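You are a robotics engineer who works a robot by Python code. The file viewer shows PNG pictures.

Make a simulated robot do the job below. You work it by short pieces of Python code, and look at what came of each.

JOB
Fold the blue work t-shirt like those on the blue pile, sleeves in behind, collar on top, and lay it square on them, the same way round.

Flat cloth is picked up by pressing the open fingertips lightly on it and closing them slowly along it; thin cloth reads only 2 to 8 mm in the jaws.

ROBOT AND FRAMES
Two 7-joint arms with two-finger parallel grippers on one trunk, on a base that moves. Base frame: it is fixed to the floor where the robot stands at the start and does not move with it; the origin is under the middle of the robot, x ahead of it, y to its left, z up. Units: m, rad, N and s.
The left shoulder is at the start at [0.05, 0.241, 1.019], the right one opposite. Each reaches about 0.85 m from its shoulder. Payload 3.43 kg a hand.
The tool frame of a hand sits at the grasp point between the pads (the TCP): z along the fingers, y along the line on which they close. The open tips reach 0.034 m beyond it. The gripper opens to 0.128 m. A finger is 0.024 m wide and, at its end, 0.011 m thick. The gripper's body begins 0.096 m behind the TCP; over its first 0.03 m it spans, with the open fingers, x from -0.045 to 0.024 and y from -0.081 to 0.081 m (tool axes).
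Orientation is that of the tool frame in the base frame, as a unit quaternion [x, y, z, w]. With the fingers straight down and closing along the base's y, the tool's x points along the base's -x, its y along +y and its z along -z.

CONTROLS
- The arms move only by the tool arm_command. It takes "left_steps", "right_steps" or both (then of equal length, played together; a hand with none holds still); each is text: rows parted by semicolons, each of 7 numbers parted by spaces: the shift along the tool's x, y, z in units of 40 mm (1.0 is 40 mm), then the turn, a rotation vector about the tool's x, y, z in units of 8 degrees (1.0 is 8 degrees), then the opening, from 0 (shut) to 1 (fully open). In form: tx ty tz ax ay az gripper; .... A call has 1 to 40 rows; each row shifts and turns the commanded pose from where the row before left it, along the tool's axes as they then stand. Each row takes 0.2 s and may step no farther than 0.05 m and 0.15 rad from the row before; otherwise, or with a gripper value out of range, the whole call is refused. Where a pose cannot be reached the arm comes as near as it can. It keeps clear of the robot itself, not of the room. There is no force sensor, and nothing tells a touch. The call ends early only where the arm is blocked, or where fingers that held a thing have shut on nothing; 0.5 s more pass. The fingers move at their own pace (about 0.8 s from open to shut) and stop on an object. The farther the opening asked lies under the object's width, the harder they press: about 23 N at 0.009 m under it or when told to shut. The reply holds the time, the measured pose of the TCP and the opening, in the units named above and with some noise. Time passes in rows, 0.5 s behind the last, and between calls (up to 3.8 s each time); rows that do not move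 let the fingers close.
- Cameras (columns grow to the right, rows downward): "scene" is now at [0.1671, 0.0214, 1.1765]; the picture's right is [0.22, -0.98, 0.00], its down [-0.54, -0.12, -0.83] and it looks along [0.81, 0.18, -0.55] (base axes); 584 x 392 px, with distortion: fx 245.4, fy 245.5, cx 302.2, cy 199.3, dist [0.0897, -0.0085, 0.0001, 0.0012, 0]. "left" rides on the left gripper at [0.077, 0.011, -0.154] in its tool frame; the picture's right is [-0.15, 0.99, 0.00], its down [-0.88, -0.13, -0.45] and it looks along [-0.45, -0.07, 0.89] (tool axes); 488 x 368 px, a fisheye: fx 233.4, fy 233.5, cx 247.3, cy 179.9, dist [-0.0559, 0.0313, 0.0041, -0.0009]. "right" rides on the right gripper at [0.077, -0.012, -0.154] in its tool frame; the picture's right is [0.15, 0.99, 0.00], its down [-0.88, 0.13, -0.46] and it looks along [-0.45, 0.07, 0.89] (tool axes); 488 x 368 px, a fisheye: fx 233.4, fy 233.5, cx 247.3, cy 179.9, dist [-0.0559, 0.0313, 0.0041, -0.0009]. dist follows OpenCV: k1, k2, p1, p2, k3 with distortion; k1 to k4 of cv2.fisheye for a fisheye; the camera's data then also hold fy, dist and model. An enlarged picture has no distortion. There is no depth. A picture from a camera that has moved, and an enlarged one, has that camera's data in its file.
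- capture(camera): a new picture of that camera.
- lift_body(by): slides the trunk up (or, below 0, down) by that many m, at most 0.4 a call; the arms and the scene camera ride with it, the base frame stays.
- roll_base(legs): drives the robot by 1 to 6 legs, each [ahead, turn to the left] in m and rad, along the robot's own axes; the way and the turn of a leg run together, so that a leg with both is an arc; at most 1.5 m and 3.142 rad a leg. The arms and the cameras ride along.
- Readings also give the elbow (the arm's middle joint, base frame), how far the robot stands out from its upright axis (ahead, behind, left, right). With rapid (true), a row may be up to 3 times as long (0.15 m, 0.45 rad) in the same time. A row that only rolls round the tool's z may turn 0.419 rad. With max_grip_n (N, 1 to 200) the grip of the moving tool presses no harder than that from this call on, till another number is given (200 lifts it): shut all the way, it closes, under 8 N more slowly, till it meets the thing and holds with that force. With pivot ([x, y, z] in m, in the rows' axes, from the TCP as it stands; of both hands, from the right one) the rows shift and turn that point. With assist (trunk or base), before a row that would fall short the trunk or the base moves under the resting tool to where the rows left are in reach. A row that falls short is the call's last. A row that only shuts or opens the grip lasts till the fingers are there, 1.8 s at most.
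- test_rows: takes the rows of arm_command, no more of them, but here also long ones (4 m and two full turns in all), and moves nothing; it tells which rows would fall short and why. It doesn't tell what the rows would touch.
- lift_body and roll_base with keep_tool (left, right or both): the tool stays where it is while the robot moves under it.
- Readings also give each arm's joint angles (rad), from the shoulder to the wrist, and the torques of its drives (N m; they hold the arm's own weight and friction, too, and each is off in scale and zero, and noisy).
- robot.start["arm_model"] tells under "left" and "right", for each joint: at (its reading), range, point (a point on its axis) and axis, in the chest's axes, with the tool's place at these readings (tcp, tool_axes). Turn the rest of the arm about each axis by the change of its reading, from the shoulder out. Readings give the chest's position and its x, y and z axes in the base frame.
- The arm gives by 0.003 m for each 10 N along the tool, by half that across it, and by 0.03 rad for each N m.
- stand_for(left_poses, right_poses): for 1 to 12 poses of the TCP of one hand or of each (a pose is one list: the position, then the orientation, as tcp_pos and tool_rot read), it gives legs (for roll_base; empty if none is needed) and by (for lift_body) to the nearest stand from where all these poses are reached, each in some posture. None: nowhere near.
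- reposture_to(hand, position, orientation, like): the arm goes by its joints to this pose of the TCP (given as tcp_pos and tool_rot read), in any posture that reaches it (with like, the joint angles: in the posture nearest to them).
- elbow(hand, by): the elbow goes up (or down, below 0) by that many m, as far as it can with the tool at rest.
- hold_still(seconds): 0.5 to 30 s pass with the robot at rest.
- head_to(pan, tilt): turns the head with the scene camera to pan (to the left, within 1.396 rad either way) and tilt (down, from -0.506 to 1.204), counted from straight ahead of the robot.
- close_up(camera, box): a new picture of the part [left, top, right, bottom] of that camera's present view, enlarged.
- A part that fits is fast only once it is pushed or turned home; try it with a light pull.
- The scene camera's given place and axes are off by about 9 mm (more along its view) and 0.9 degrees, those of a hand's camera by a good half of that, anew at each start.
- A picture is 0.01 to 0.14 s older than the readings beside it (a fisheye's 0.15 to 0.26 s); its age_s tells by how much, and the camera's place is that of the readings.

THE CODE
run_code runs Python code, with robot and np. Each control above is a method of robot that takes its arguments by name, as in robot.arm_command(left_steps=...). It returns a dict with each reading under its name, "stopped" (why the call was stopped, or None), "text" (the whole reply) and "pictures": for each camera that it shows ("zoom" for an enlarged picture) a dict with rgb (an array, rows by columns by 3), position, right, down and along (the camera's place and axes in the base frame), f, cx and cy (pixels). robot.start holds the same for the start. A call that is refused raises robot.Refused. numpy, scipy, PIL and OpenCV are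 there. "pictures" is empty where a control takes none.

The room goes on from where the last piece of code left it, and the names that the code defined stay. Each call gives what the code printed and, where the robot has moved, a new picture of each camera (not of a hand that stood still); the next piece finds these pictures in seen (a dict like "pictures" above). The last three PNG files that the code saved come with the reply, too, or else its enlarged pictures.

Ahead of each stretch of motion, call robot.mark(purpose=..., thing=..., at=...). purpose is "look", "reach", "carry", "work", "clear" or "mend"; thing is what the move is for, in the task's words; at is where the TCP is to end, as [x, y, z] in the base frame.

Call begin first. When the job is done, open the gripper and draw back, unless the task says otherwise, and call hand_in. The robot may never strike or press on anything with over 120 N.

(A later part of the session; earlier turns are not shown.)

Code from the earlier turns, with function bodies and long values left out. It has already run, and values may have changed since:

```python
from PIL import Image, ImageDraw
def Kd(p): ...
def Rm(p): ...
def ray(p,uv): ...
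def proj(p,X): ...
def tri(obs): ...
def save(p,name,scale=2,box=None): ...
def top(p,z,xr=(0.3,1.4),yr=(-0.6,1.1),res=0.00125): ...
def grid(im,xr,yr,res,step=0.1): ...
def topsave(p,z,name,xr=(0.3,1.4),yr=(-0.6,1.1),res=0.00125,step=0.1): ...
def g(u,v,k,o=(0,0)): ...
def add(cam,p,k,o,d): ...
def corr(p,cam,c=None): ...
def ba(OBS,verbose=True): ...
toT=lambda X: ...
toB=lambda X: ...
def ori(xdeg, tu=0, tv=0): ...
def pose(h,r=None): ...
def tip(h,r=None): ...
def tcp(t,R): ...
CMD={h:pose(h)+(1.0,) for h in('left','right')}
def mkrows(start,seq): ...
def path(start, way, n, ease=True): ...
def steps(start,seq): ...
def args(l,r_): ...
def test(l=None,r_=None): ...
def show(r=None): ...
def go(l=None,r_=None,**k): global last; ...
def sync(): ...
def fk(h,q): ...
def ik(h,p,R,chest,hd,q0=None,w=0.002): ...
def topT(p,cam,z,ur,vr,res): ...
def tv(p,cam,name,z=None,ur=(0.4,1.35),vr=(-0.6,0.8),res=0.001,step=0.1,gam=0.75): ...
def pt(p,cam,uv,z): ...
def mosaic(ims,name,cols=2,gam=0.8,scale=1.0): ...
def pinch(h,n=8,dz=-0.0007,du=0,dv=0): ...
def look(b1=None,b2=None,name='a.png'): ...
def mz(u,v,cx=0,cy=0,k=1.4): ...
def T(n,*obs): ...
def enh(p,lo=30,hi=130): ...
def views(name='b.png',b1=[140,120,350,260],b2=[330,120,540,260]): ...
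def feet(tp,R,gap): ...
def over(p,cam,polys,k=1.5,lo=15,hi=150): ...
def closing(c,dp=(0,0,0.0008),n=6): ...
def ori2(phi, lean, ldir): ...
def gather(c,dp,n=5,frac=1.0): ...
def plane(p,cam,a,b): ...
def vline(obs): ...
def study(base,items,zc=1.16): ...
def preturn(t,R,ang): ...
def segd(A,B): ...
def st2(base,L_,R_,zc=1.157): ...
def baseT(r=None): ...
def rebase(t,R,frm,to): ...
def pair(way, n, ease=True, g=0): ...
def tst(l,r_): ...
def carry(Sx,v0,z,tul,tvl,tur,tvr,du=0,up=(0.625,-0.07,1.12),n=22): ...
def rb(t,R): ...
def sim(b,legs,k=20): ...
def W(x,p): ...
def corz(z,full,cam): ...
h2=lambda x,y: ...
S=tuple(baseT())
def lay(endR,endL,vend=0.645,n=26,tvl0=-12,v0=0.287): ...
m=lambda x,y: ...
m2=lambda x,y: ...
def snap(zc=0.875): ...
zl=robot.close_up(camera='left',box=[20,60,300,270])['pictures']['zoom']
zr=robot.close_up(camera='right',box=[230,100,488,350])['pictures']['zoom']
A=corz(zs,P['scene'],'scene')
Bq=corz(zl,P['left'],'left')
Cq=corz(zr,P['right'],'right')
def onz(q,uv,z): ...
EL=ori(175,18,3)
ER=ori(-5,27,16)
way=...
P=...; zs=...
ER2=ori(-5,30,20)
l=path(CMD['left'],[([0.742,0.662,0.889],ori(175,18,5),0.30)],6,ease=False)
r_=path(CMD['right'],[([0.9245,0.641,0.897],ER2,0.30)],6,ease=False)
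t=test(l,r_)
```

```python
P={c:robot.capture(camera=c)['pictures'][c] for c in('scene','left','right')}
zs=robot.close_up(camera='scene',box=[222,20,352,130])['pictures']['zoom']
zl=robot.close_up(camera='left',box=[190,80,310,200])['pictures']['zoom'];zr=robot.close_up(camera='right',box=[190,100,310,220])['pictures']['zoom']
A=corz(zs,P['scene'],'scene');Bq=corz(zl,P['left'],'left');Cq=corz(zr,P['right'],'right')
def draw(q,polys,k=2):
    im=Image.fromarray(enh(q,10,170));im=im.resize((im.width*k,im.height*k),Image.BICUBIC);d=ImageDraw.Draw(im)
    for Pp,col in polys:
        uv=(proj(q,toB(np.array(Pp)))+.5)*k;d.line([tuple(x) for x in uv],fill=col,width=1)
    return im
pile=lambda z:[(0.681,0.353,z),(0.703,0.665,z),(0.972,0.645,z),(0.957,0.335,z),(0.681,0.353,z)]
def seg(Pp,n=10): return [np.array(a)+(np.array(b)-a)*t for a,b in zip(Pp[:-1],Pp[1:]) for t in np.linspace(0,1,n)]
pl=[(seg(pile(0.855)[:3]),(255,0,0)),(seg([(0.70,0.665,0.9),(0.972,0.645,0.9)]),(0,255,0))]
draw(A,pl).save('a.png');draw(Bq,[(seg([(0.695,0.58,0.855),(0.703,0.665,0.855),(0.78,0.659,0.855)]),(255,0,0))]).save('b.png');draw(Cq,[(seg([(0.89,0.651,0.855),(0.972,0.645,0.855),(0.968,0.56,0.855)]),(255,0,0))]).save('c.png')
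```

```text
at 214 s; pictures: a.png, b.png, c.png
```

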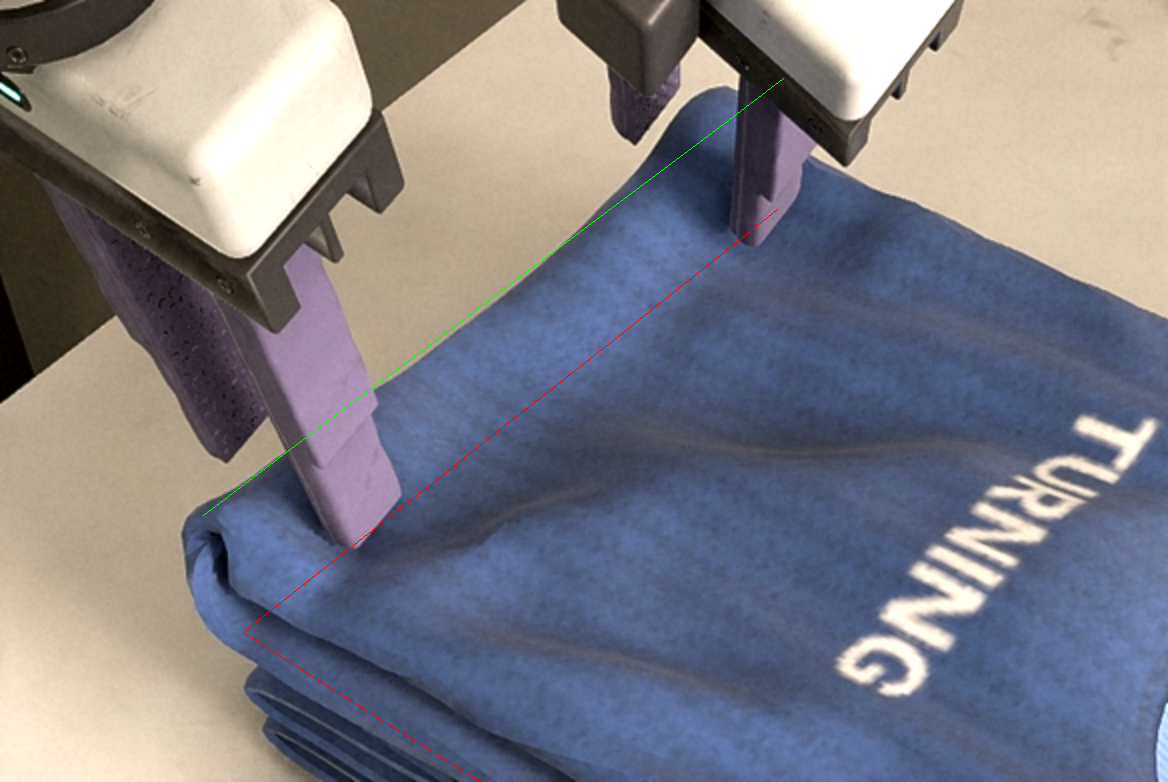

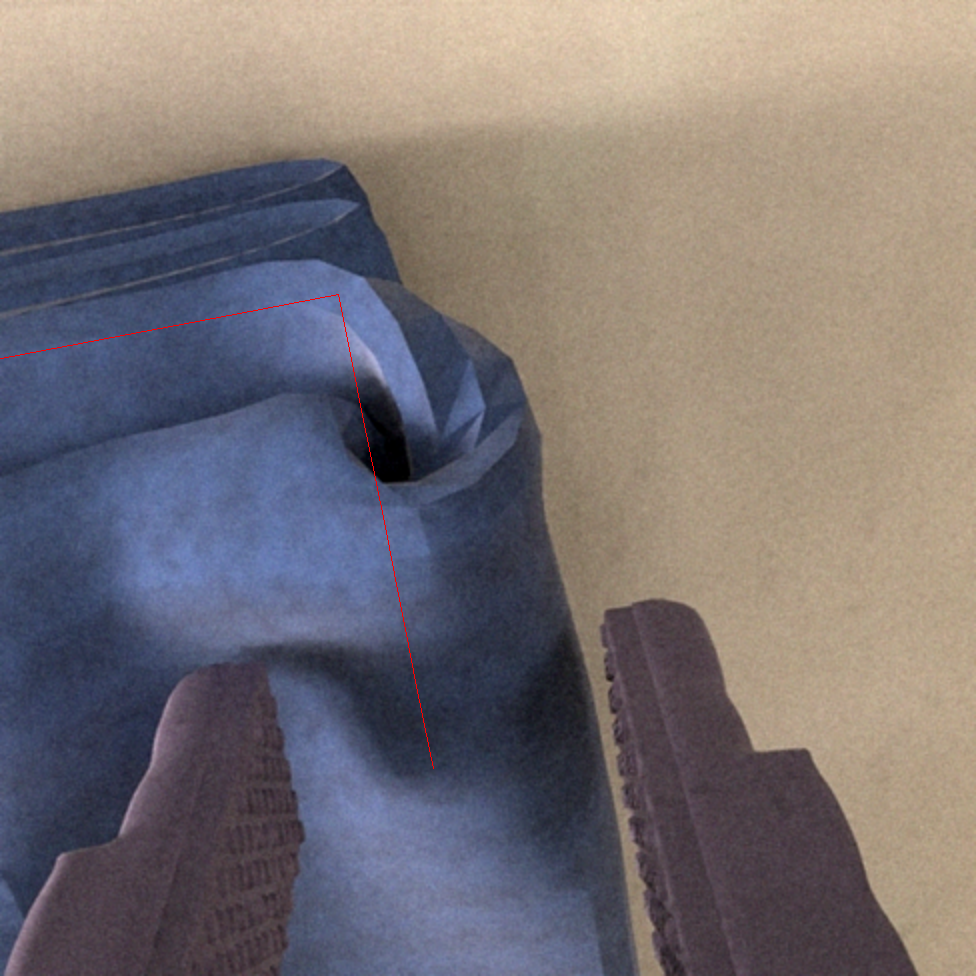

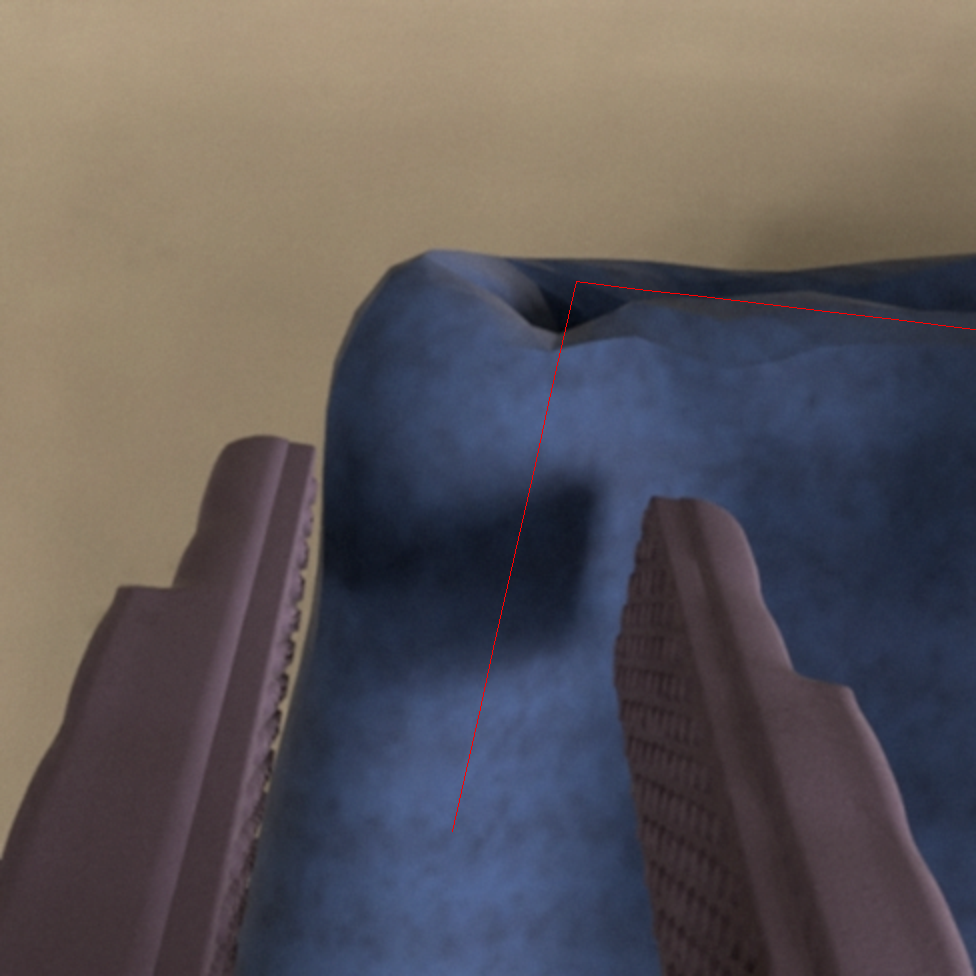

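```python
T('near nose top',(A,h2(205,512)),(Bq,h2(465,478)))
T('near nose inner',(A,h2(222,535)),(Bq,h2(385,480)))
T('near nose bottom',(A,h2(205,620)),(Bq,h2(330,268)))
T('far nose top',(A,h2(722,88)),(Cq,h2(425,258)))
T('far nose top b',(A,h2(700,97)),(Cq,h2(375,300)))
print(onz(Bq,h2(545,500),0.885),onz(Bq,h2(620,850),0.885),onz(Cq,h2(328,450),0.895),onz(Cq,h2(250,900),0.885))
```

```text
near nose top [0.7078 0.6733 0.8921] [0.0003 0.0003]
near nose inner [0.7059 0.6652 0.89  ] [0.001 0.001]
near nose bottom [0.6917 0.6654 0.8691] [0.001 0.001]
far nose top [0.9605 0.6571 0.8969] [0.0044 0.0044]
far nose top b [0.9557 0.6635 0.8941] [0.0038 0.0038]
[0.7184 0.6815 0.885 ] [0.7763 0.6815 0.885 ] [0.9371 0.6626 0.895 ] [0.8783 0.6678 0.885 ]
at 214 s; pictures: none, as the robot has not moved
```

```python
zs,P=snap(0.868)
zr=robot.close_up(camera='right',box=[330,100,488,250])['pictures']['zoom'];Cq=corz(zr,P['right'],'right')
draw(Cq,[(seg([(0.972,0.645,0.855),(0.957,0.335,0.855)]),(255,0,0))]).save('c.png')
```

```text
at 214 s; pictures: b.png, a.png, c.png
```

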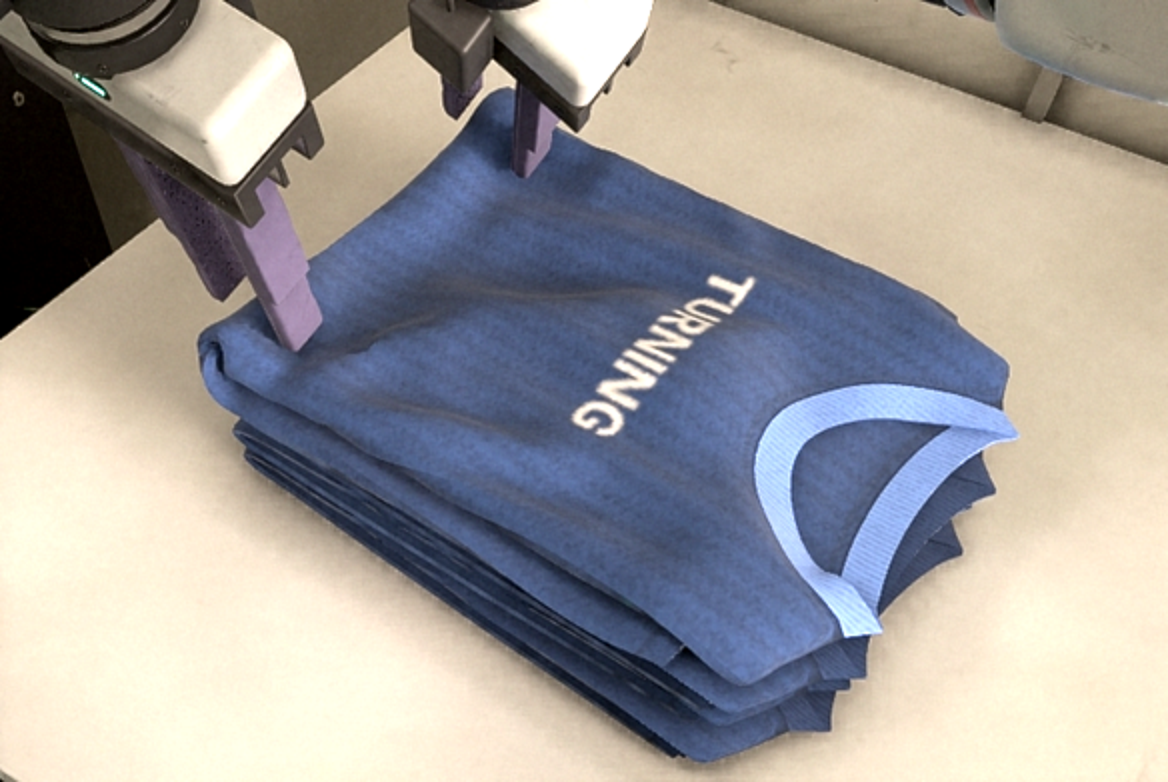

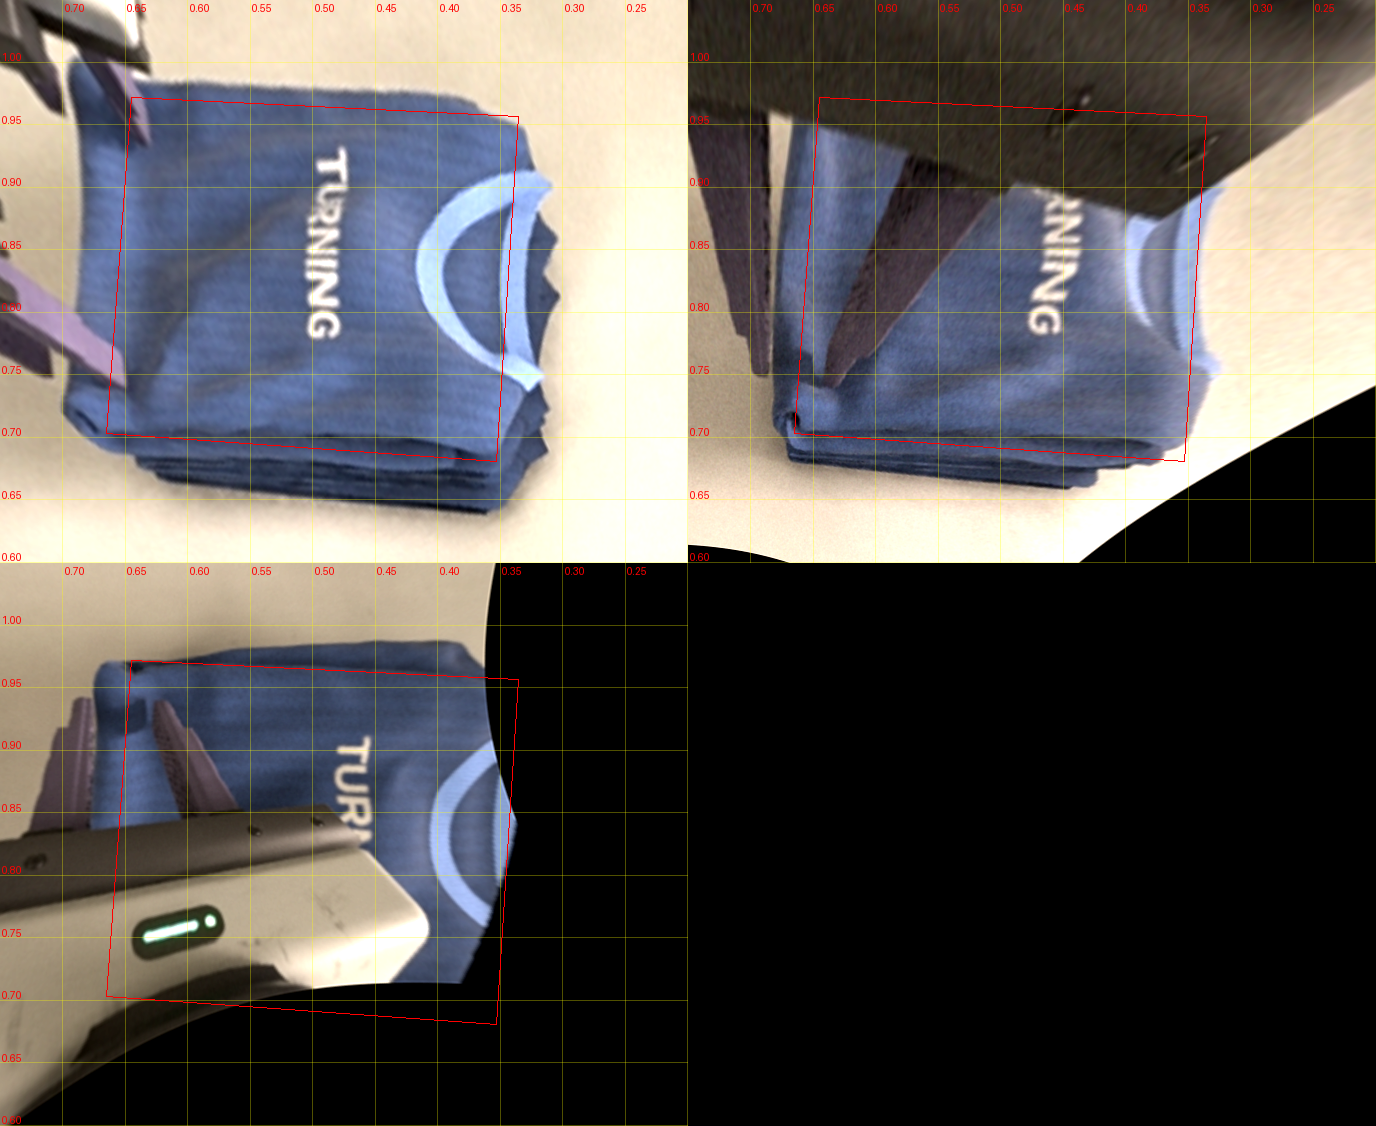

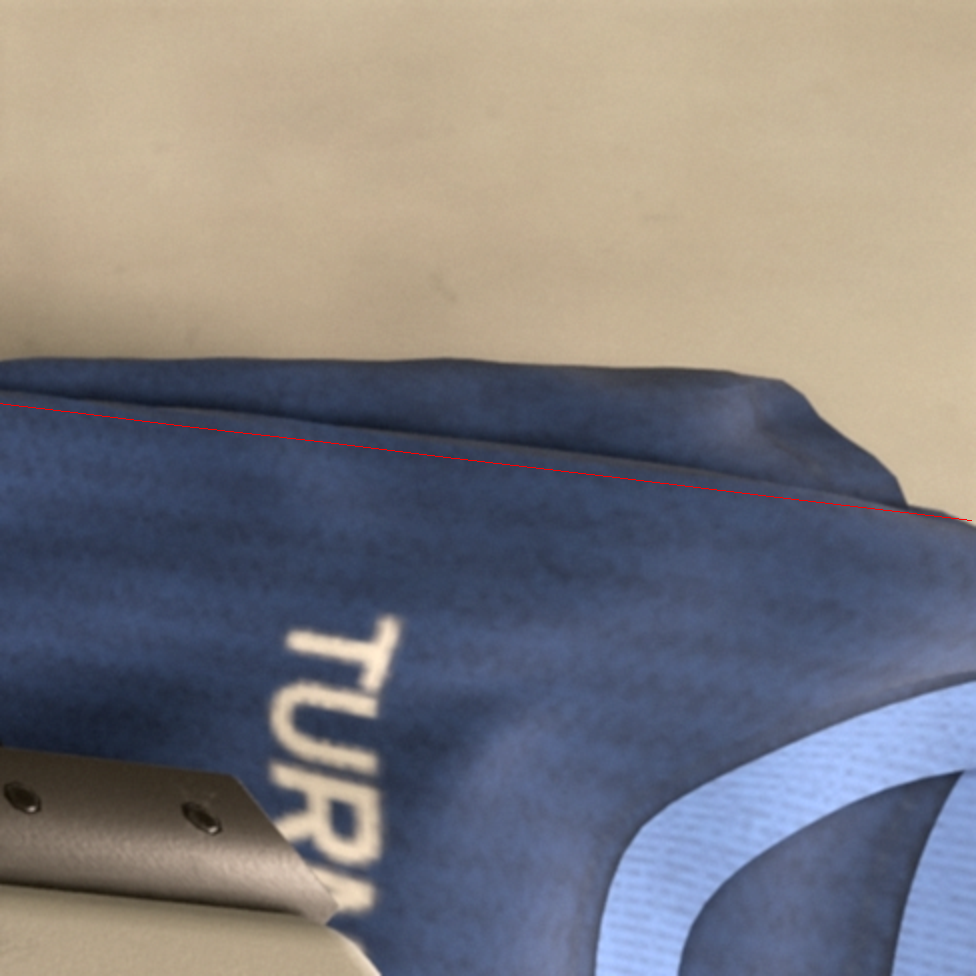

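```python
LF=([0.64,0.60,1.03],ori(195,14,8));RF=([0.83,0.24,1.03],ori(5,15,10))
st2(S,LF,RF)
l=path(CMD['left'],[([0.732,0.660,0.93],ori(177,18,5),0.32,1.0),([0.69,0.635,1.0],ori(186,16,7),0.7,2.4),(*LF,1.0,5.0)],18)
r_=path(CMD['right'],[([0.908,0.630,0.938],ori(-5,29,19),0.32,1.0),([0.875,0.52,1.01],ori(-2,23,15),0.7,2.4),(*RF,1.0,5.0)],18)
t=test(l,r_)
if 'every row' in t['text']:
    robot.mark(purpose='clear',thing='blue work t-shirt on the blue pile',at=list(toB(l[-1][0])))
    go(l,r_);zs,P=snap(0.872)
```

```text
left err 0.000 [ 2.01  0.58 -1.69  1.81 -1.44  1.49 -2.25] elb [0.32 0.72 1.27] wr [0.57 0.56 1.29]
   right err 0.000 [ 2.    1.15 -1.62  2.07 -1.5   1.6   1.43] elb [ 0.73 -0.1   1.22] wr [0.76 0.19 1.29]
(np.float64(0.29533899822399706), np.float64(0.22972086567842695), np.float64(33.79573283623785)) arm distance 0.407
left 18 [0.022 0.034]
right 18 [0.036 0.03 ]
every row is in reach
t 217.9 stopped None
left tip [0.6401 0.5999 1.0306] err [ 0.1182 -0.1996  0.5375] rot 0.005 gap 0.1264 
   q [1.922, 0.586, -1.58, 1.808, -1.503, 1.569, -2.251] tau [12.37, -0.42, 5.45, -1.68, -0.18, -0.03, -0.09] elb [0.3258 0.7259 1.251 ]
right tip [0.8299 0.24   1.031 ] err [-0.1277 -0.21    0.9692] rot 0.006 gap 0.1262 
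   q [2.094, 1.148, -1.728, 2.079, -1.482, 1.555, 1.428] tau [7.79, -5.22, 3.76, -0.92, -0.09, -0.17, 0.04] elb [ 0.731  -0.1011  1.228 ]
base [0.2953 0.2298] 0.59 chest [0.296  0.2282 1.1582] out [0.53, 0.28, 0.45, 0.58]
at 218 s; pictures: scene, right, left, b.png, a.png
```

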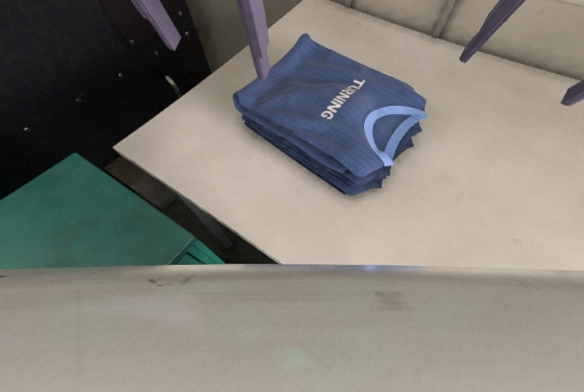

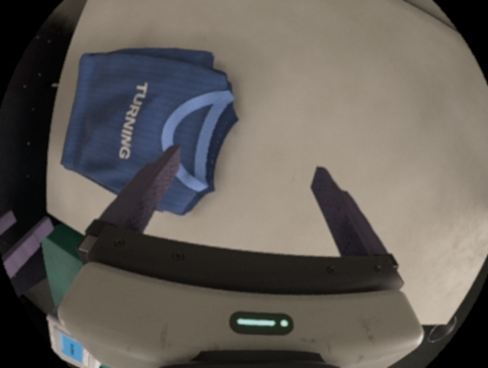

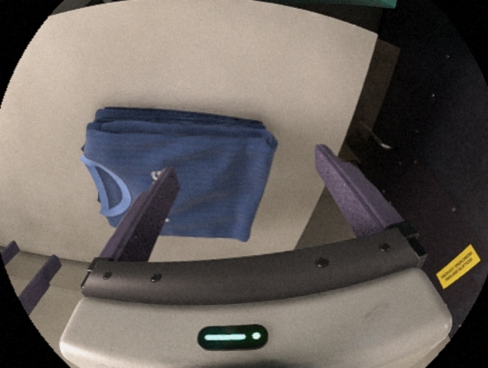

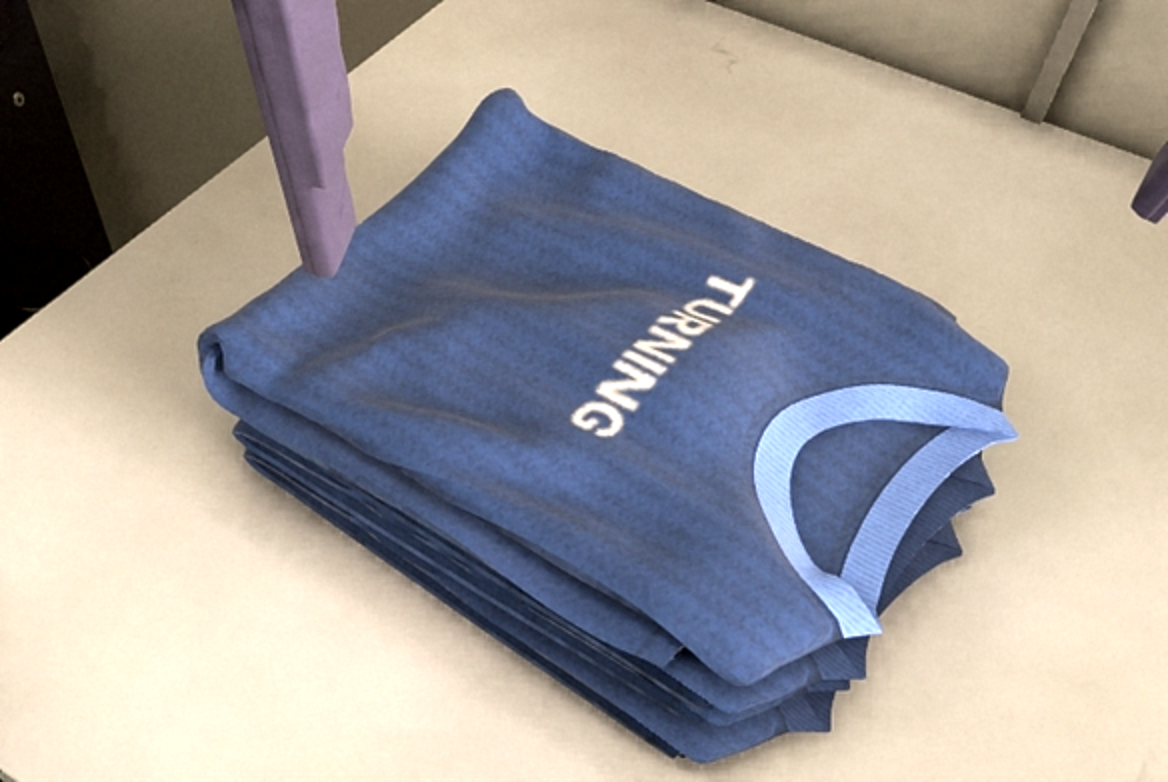

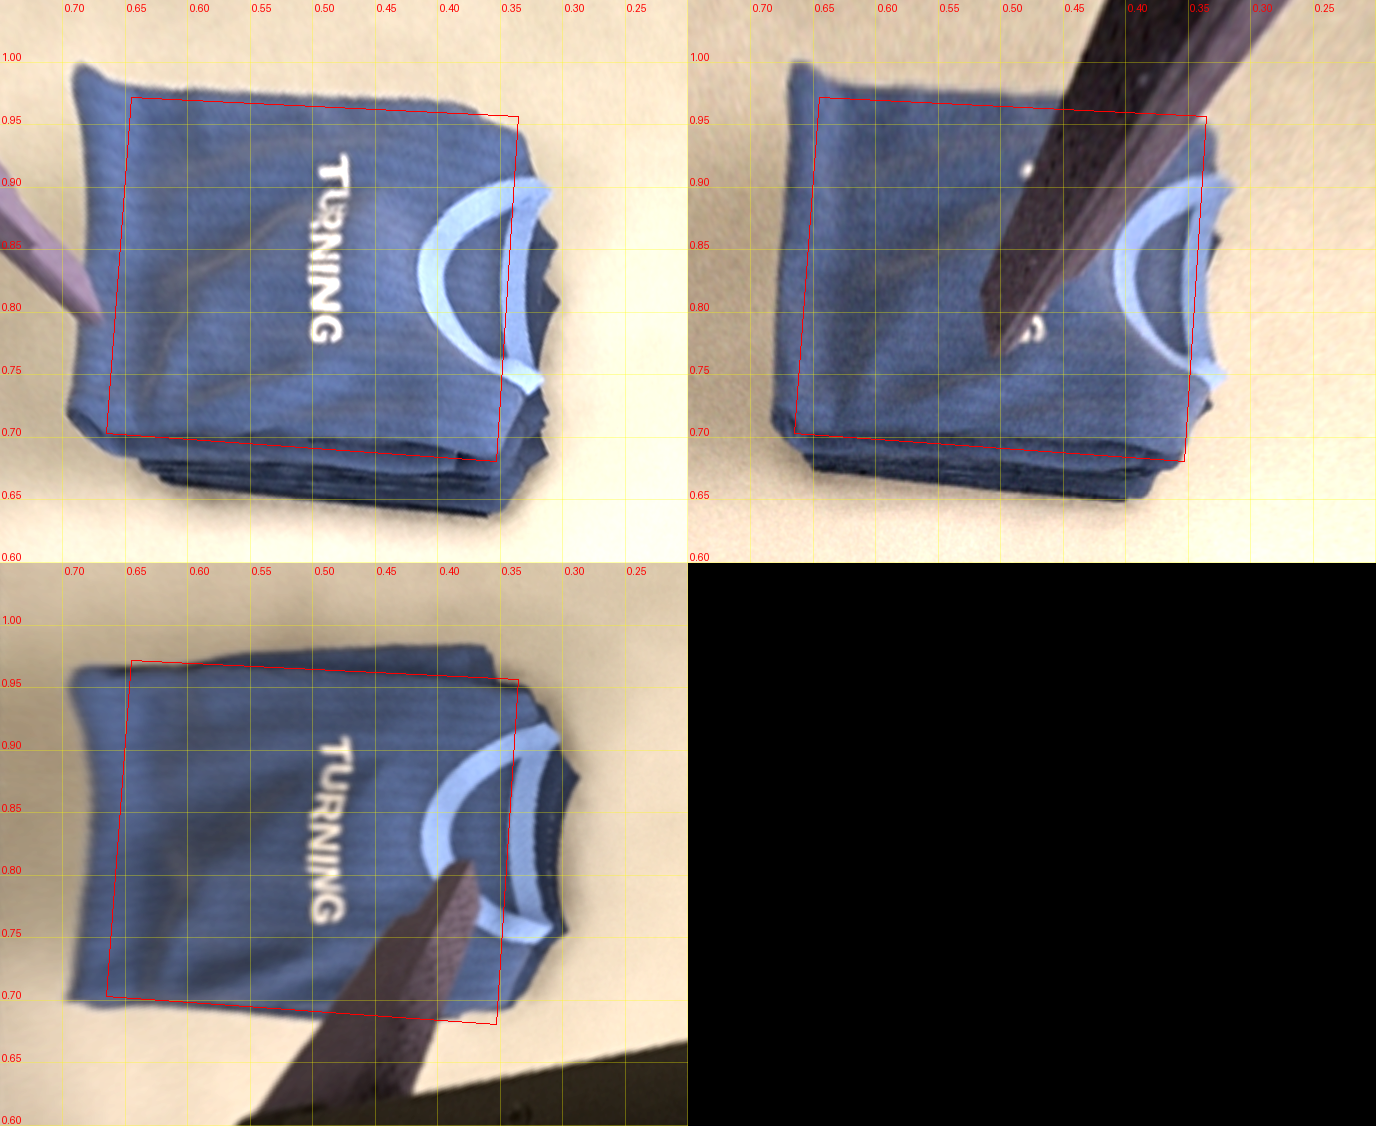

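```python
zl=robot.close_up(camera='left',box=[70,80,290,260])['pictures']['zoom'];zr=robot.close_up(camera='right',box=[50,30,250,225])['pictures']['zoom']
save(enh(zl,10,170),'a.png',2);save(enh(zr,10,170),'c.png',2)
A=corz(zs,P['scene'],'scene');Bq=corz(zl,P['left'],'left');Cq=corz(zr,P['right'],'right')
```

```text
at 218 s; pictures: a.png, c.png
```

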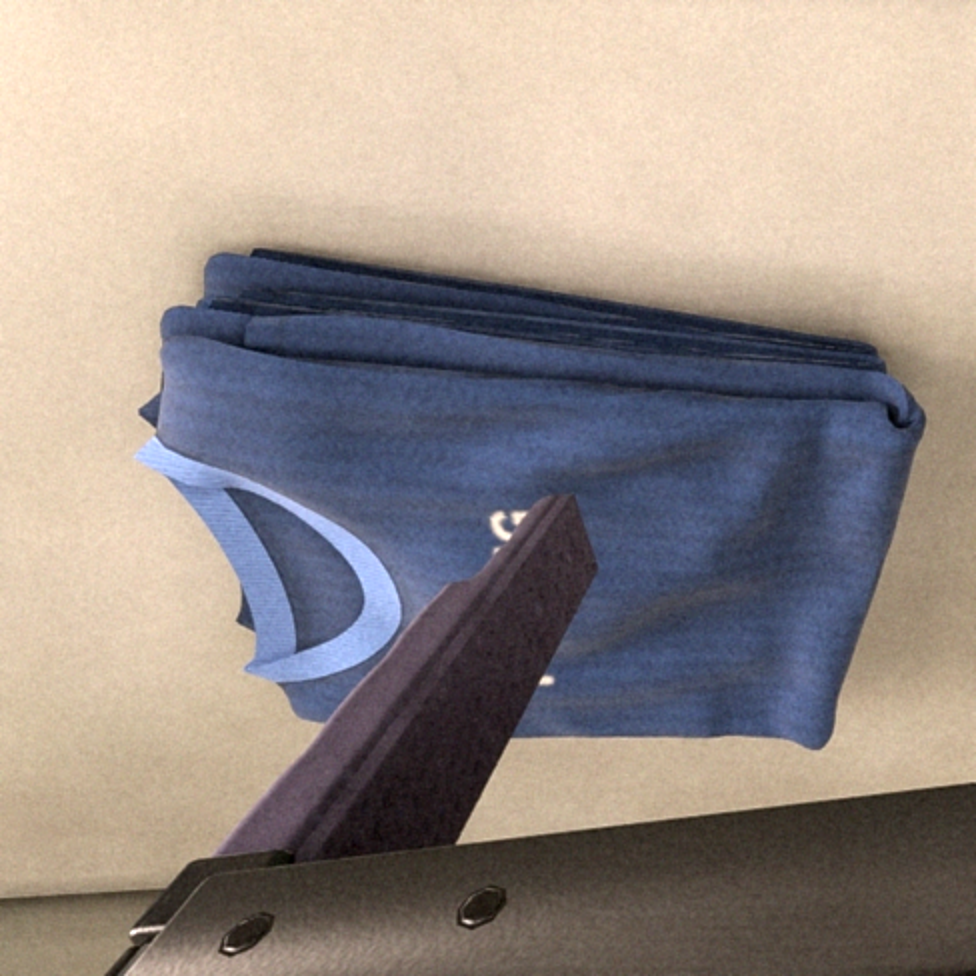

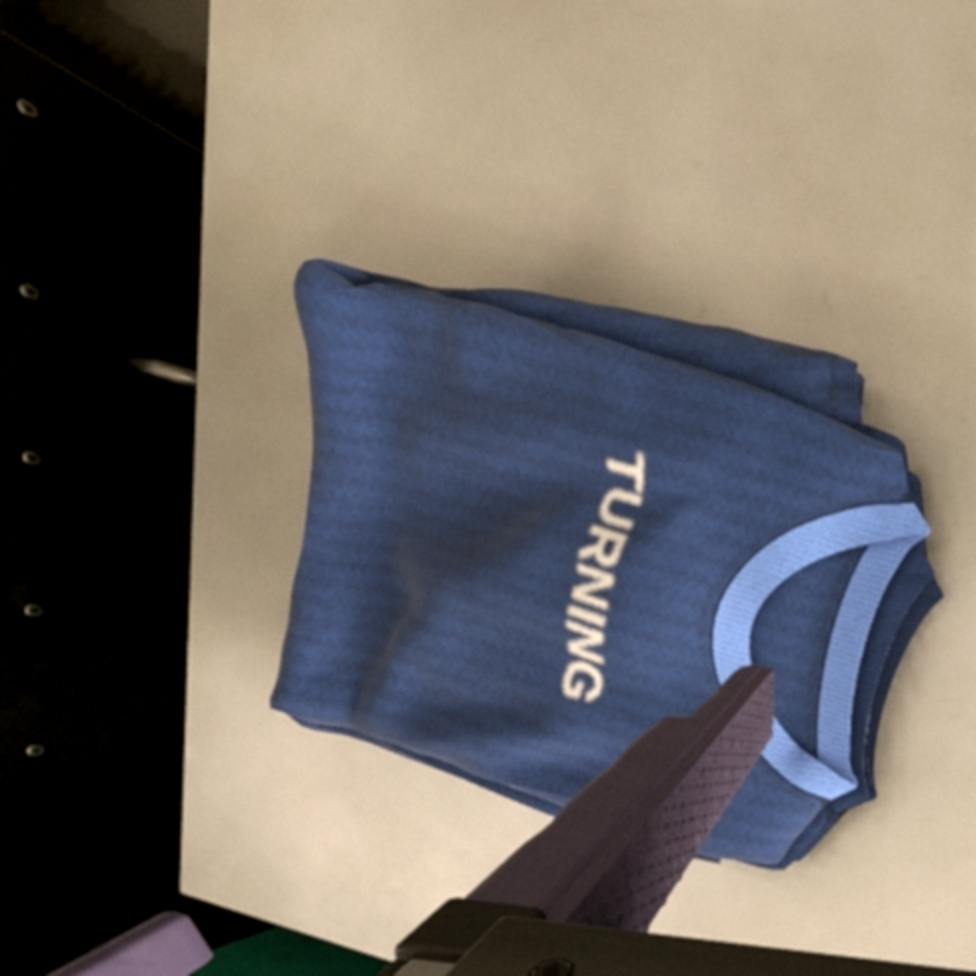

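```python
a=T('T top end',(A,h2(752,279)),(Cq,h2(642,453)))
b=T('G end',(A,h2(597,433)),(Cq,h2(582,702)))
c1=T('near shoulder',(A,h2(745,683)),(Bq,h2(166,343)),(Cq,h2(778,864)))
c2=T('far shoulder',(A,h2(1005,365)),(Bq,h2(302,716)),(Cq,h2(901,450)))
c3=T('far fold corner',(A,h2(507,90)),(Bq,h2(818,747)),(Cq,h2(308,265)))
c4=T('near fold corner',(A,h2(203,338)),(Bq,h2(921,418)),(Cq,h2(274,703)))
T('near collar tip',(A,h2(882,631)),(Bq,h2(136,457)),(Cq,h2(857,787)))
T('far collar tip',(A,h2(1017,436)),(Bq,h2(245,669)),(Cq,h2(930,531)))
print('hem corner',onz(Cq,h2(857,363),0.862))
ctr=(c1+c2+c3+c4)/4;ax=(c3+c4-c1-c2)/2
print('centre',ctr,'pile',np.mean([(0.681,0.353),(0.705,0.665),(0.972,0.643),(0.957,0.335)],0),'yaw',np.degrees(np.arctan2(ax[0],ax[1])),'print',(a+b)/2)
```

```text
T top end [0.9098 0.4672 0.8829] [0.0021 0.0021]
G end [0.7645 0.477  0.8857] [0.0011 0.0011]
near shoulder [0.6936 0.3502 0.8645] [0.0035 0.0021 0.0038]
far shoulder [0.9478 0.3302 0.8689] [0.0026 0.0018 0.0024]
far fold corner [0.9563 0.656  0.8996] [0.0023 0.0019 0.0022]
near fold corner [0.7068 0.6789 0.884 ] [0.0016 0.0011 0.0007]
near collar tip [0.756  0.3123 0.862 ] [0.0023 0.0015 0.0032]
far collar tip [0.9122 0.306  0.8602] [0.0023 0.0016 0.0027]
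hem corner [0.9867 0.3645 0.862 ]
centre [0.8261 0.5038 0.8792] pile [0.8287 0.499 ] yaw 1.8855558752420416 print [0.8371 0.4721 0.8843]
at 218 s; pictures: none, as the robot has not moved
```

Request:
hand_in()

```text
Handed in.
```

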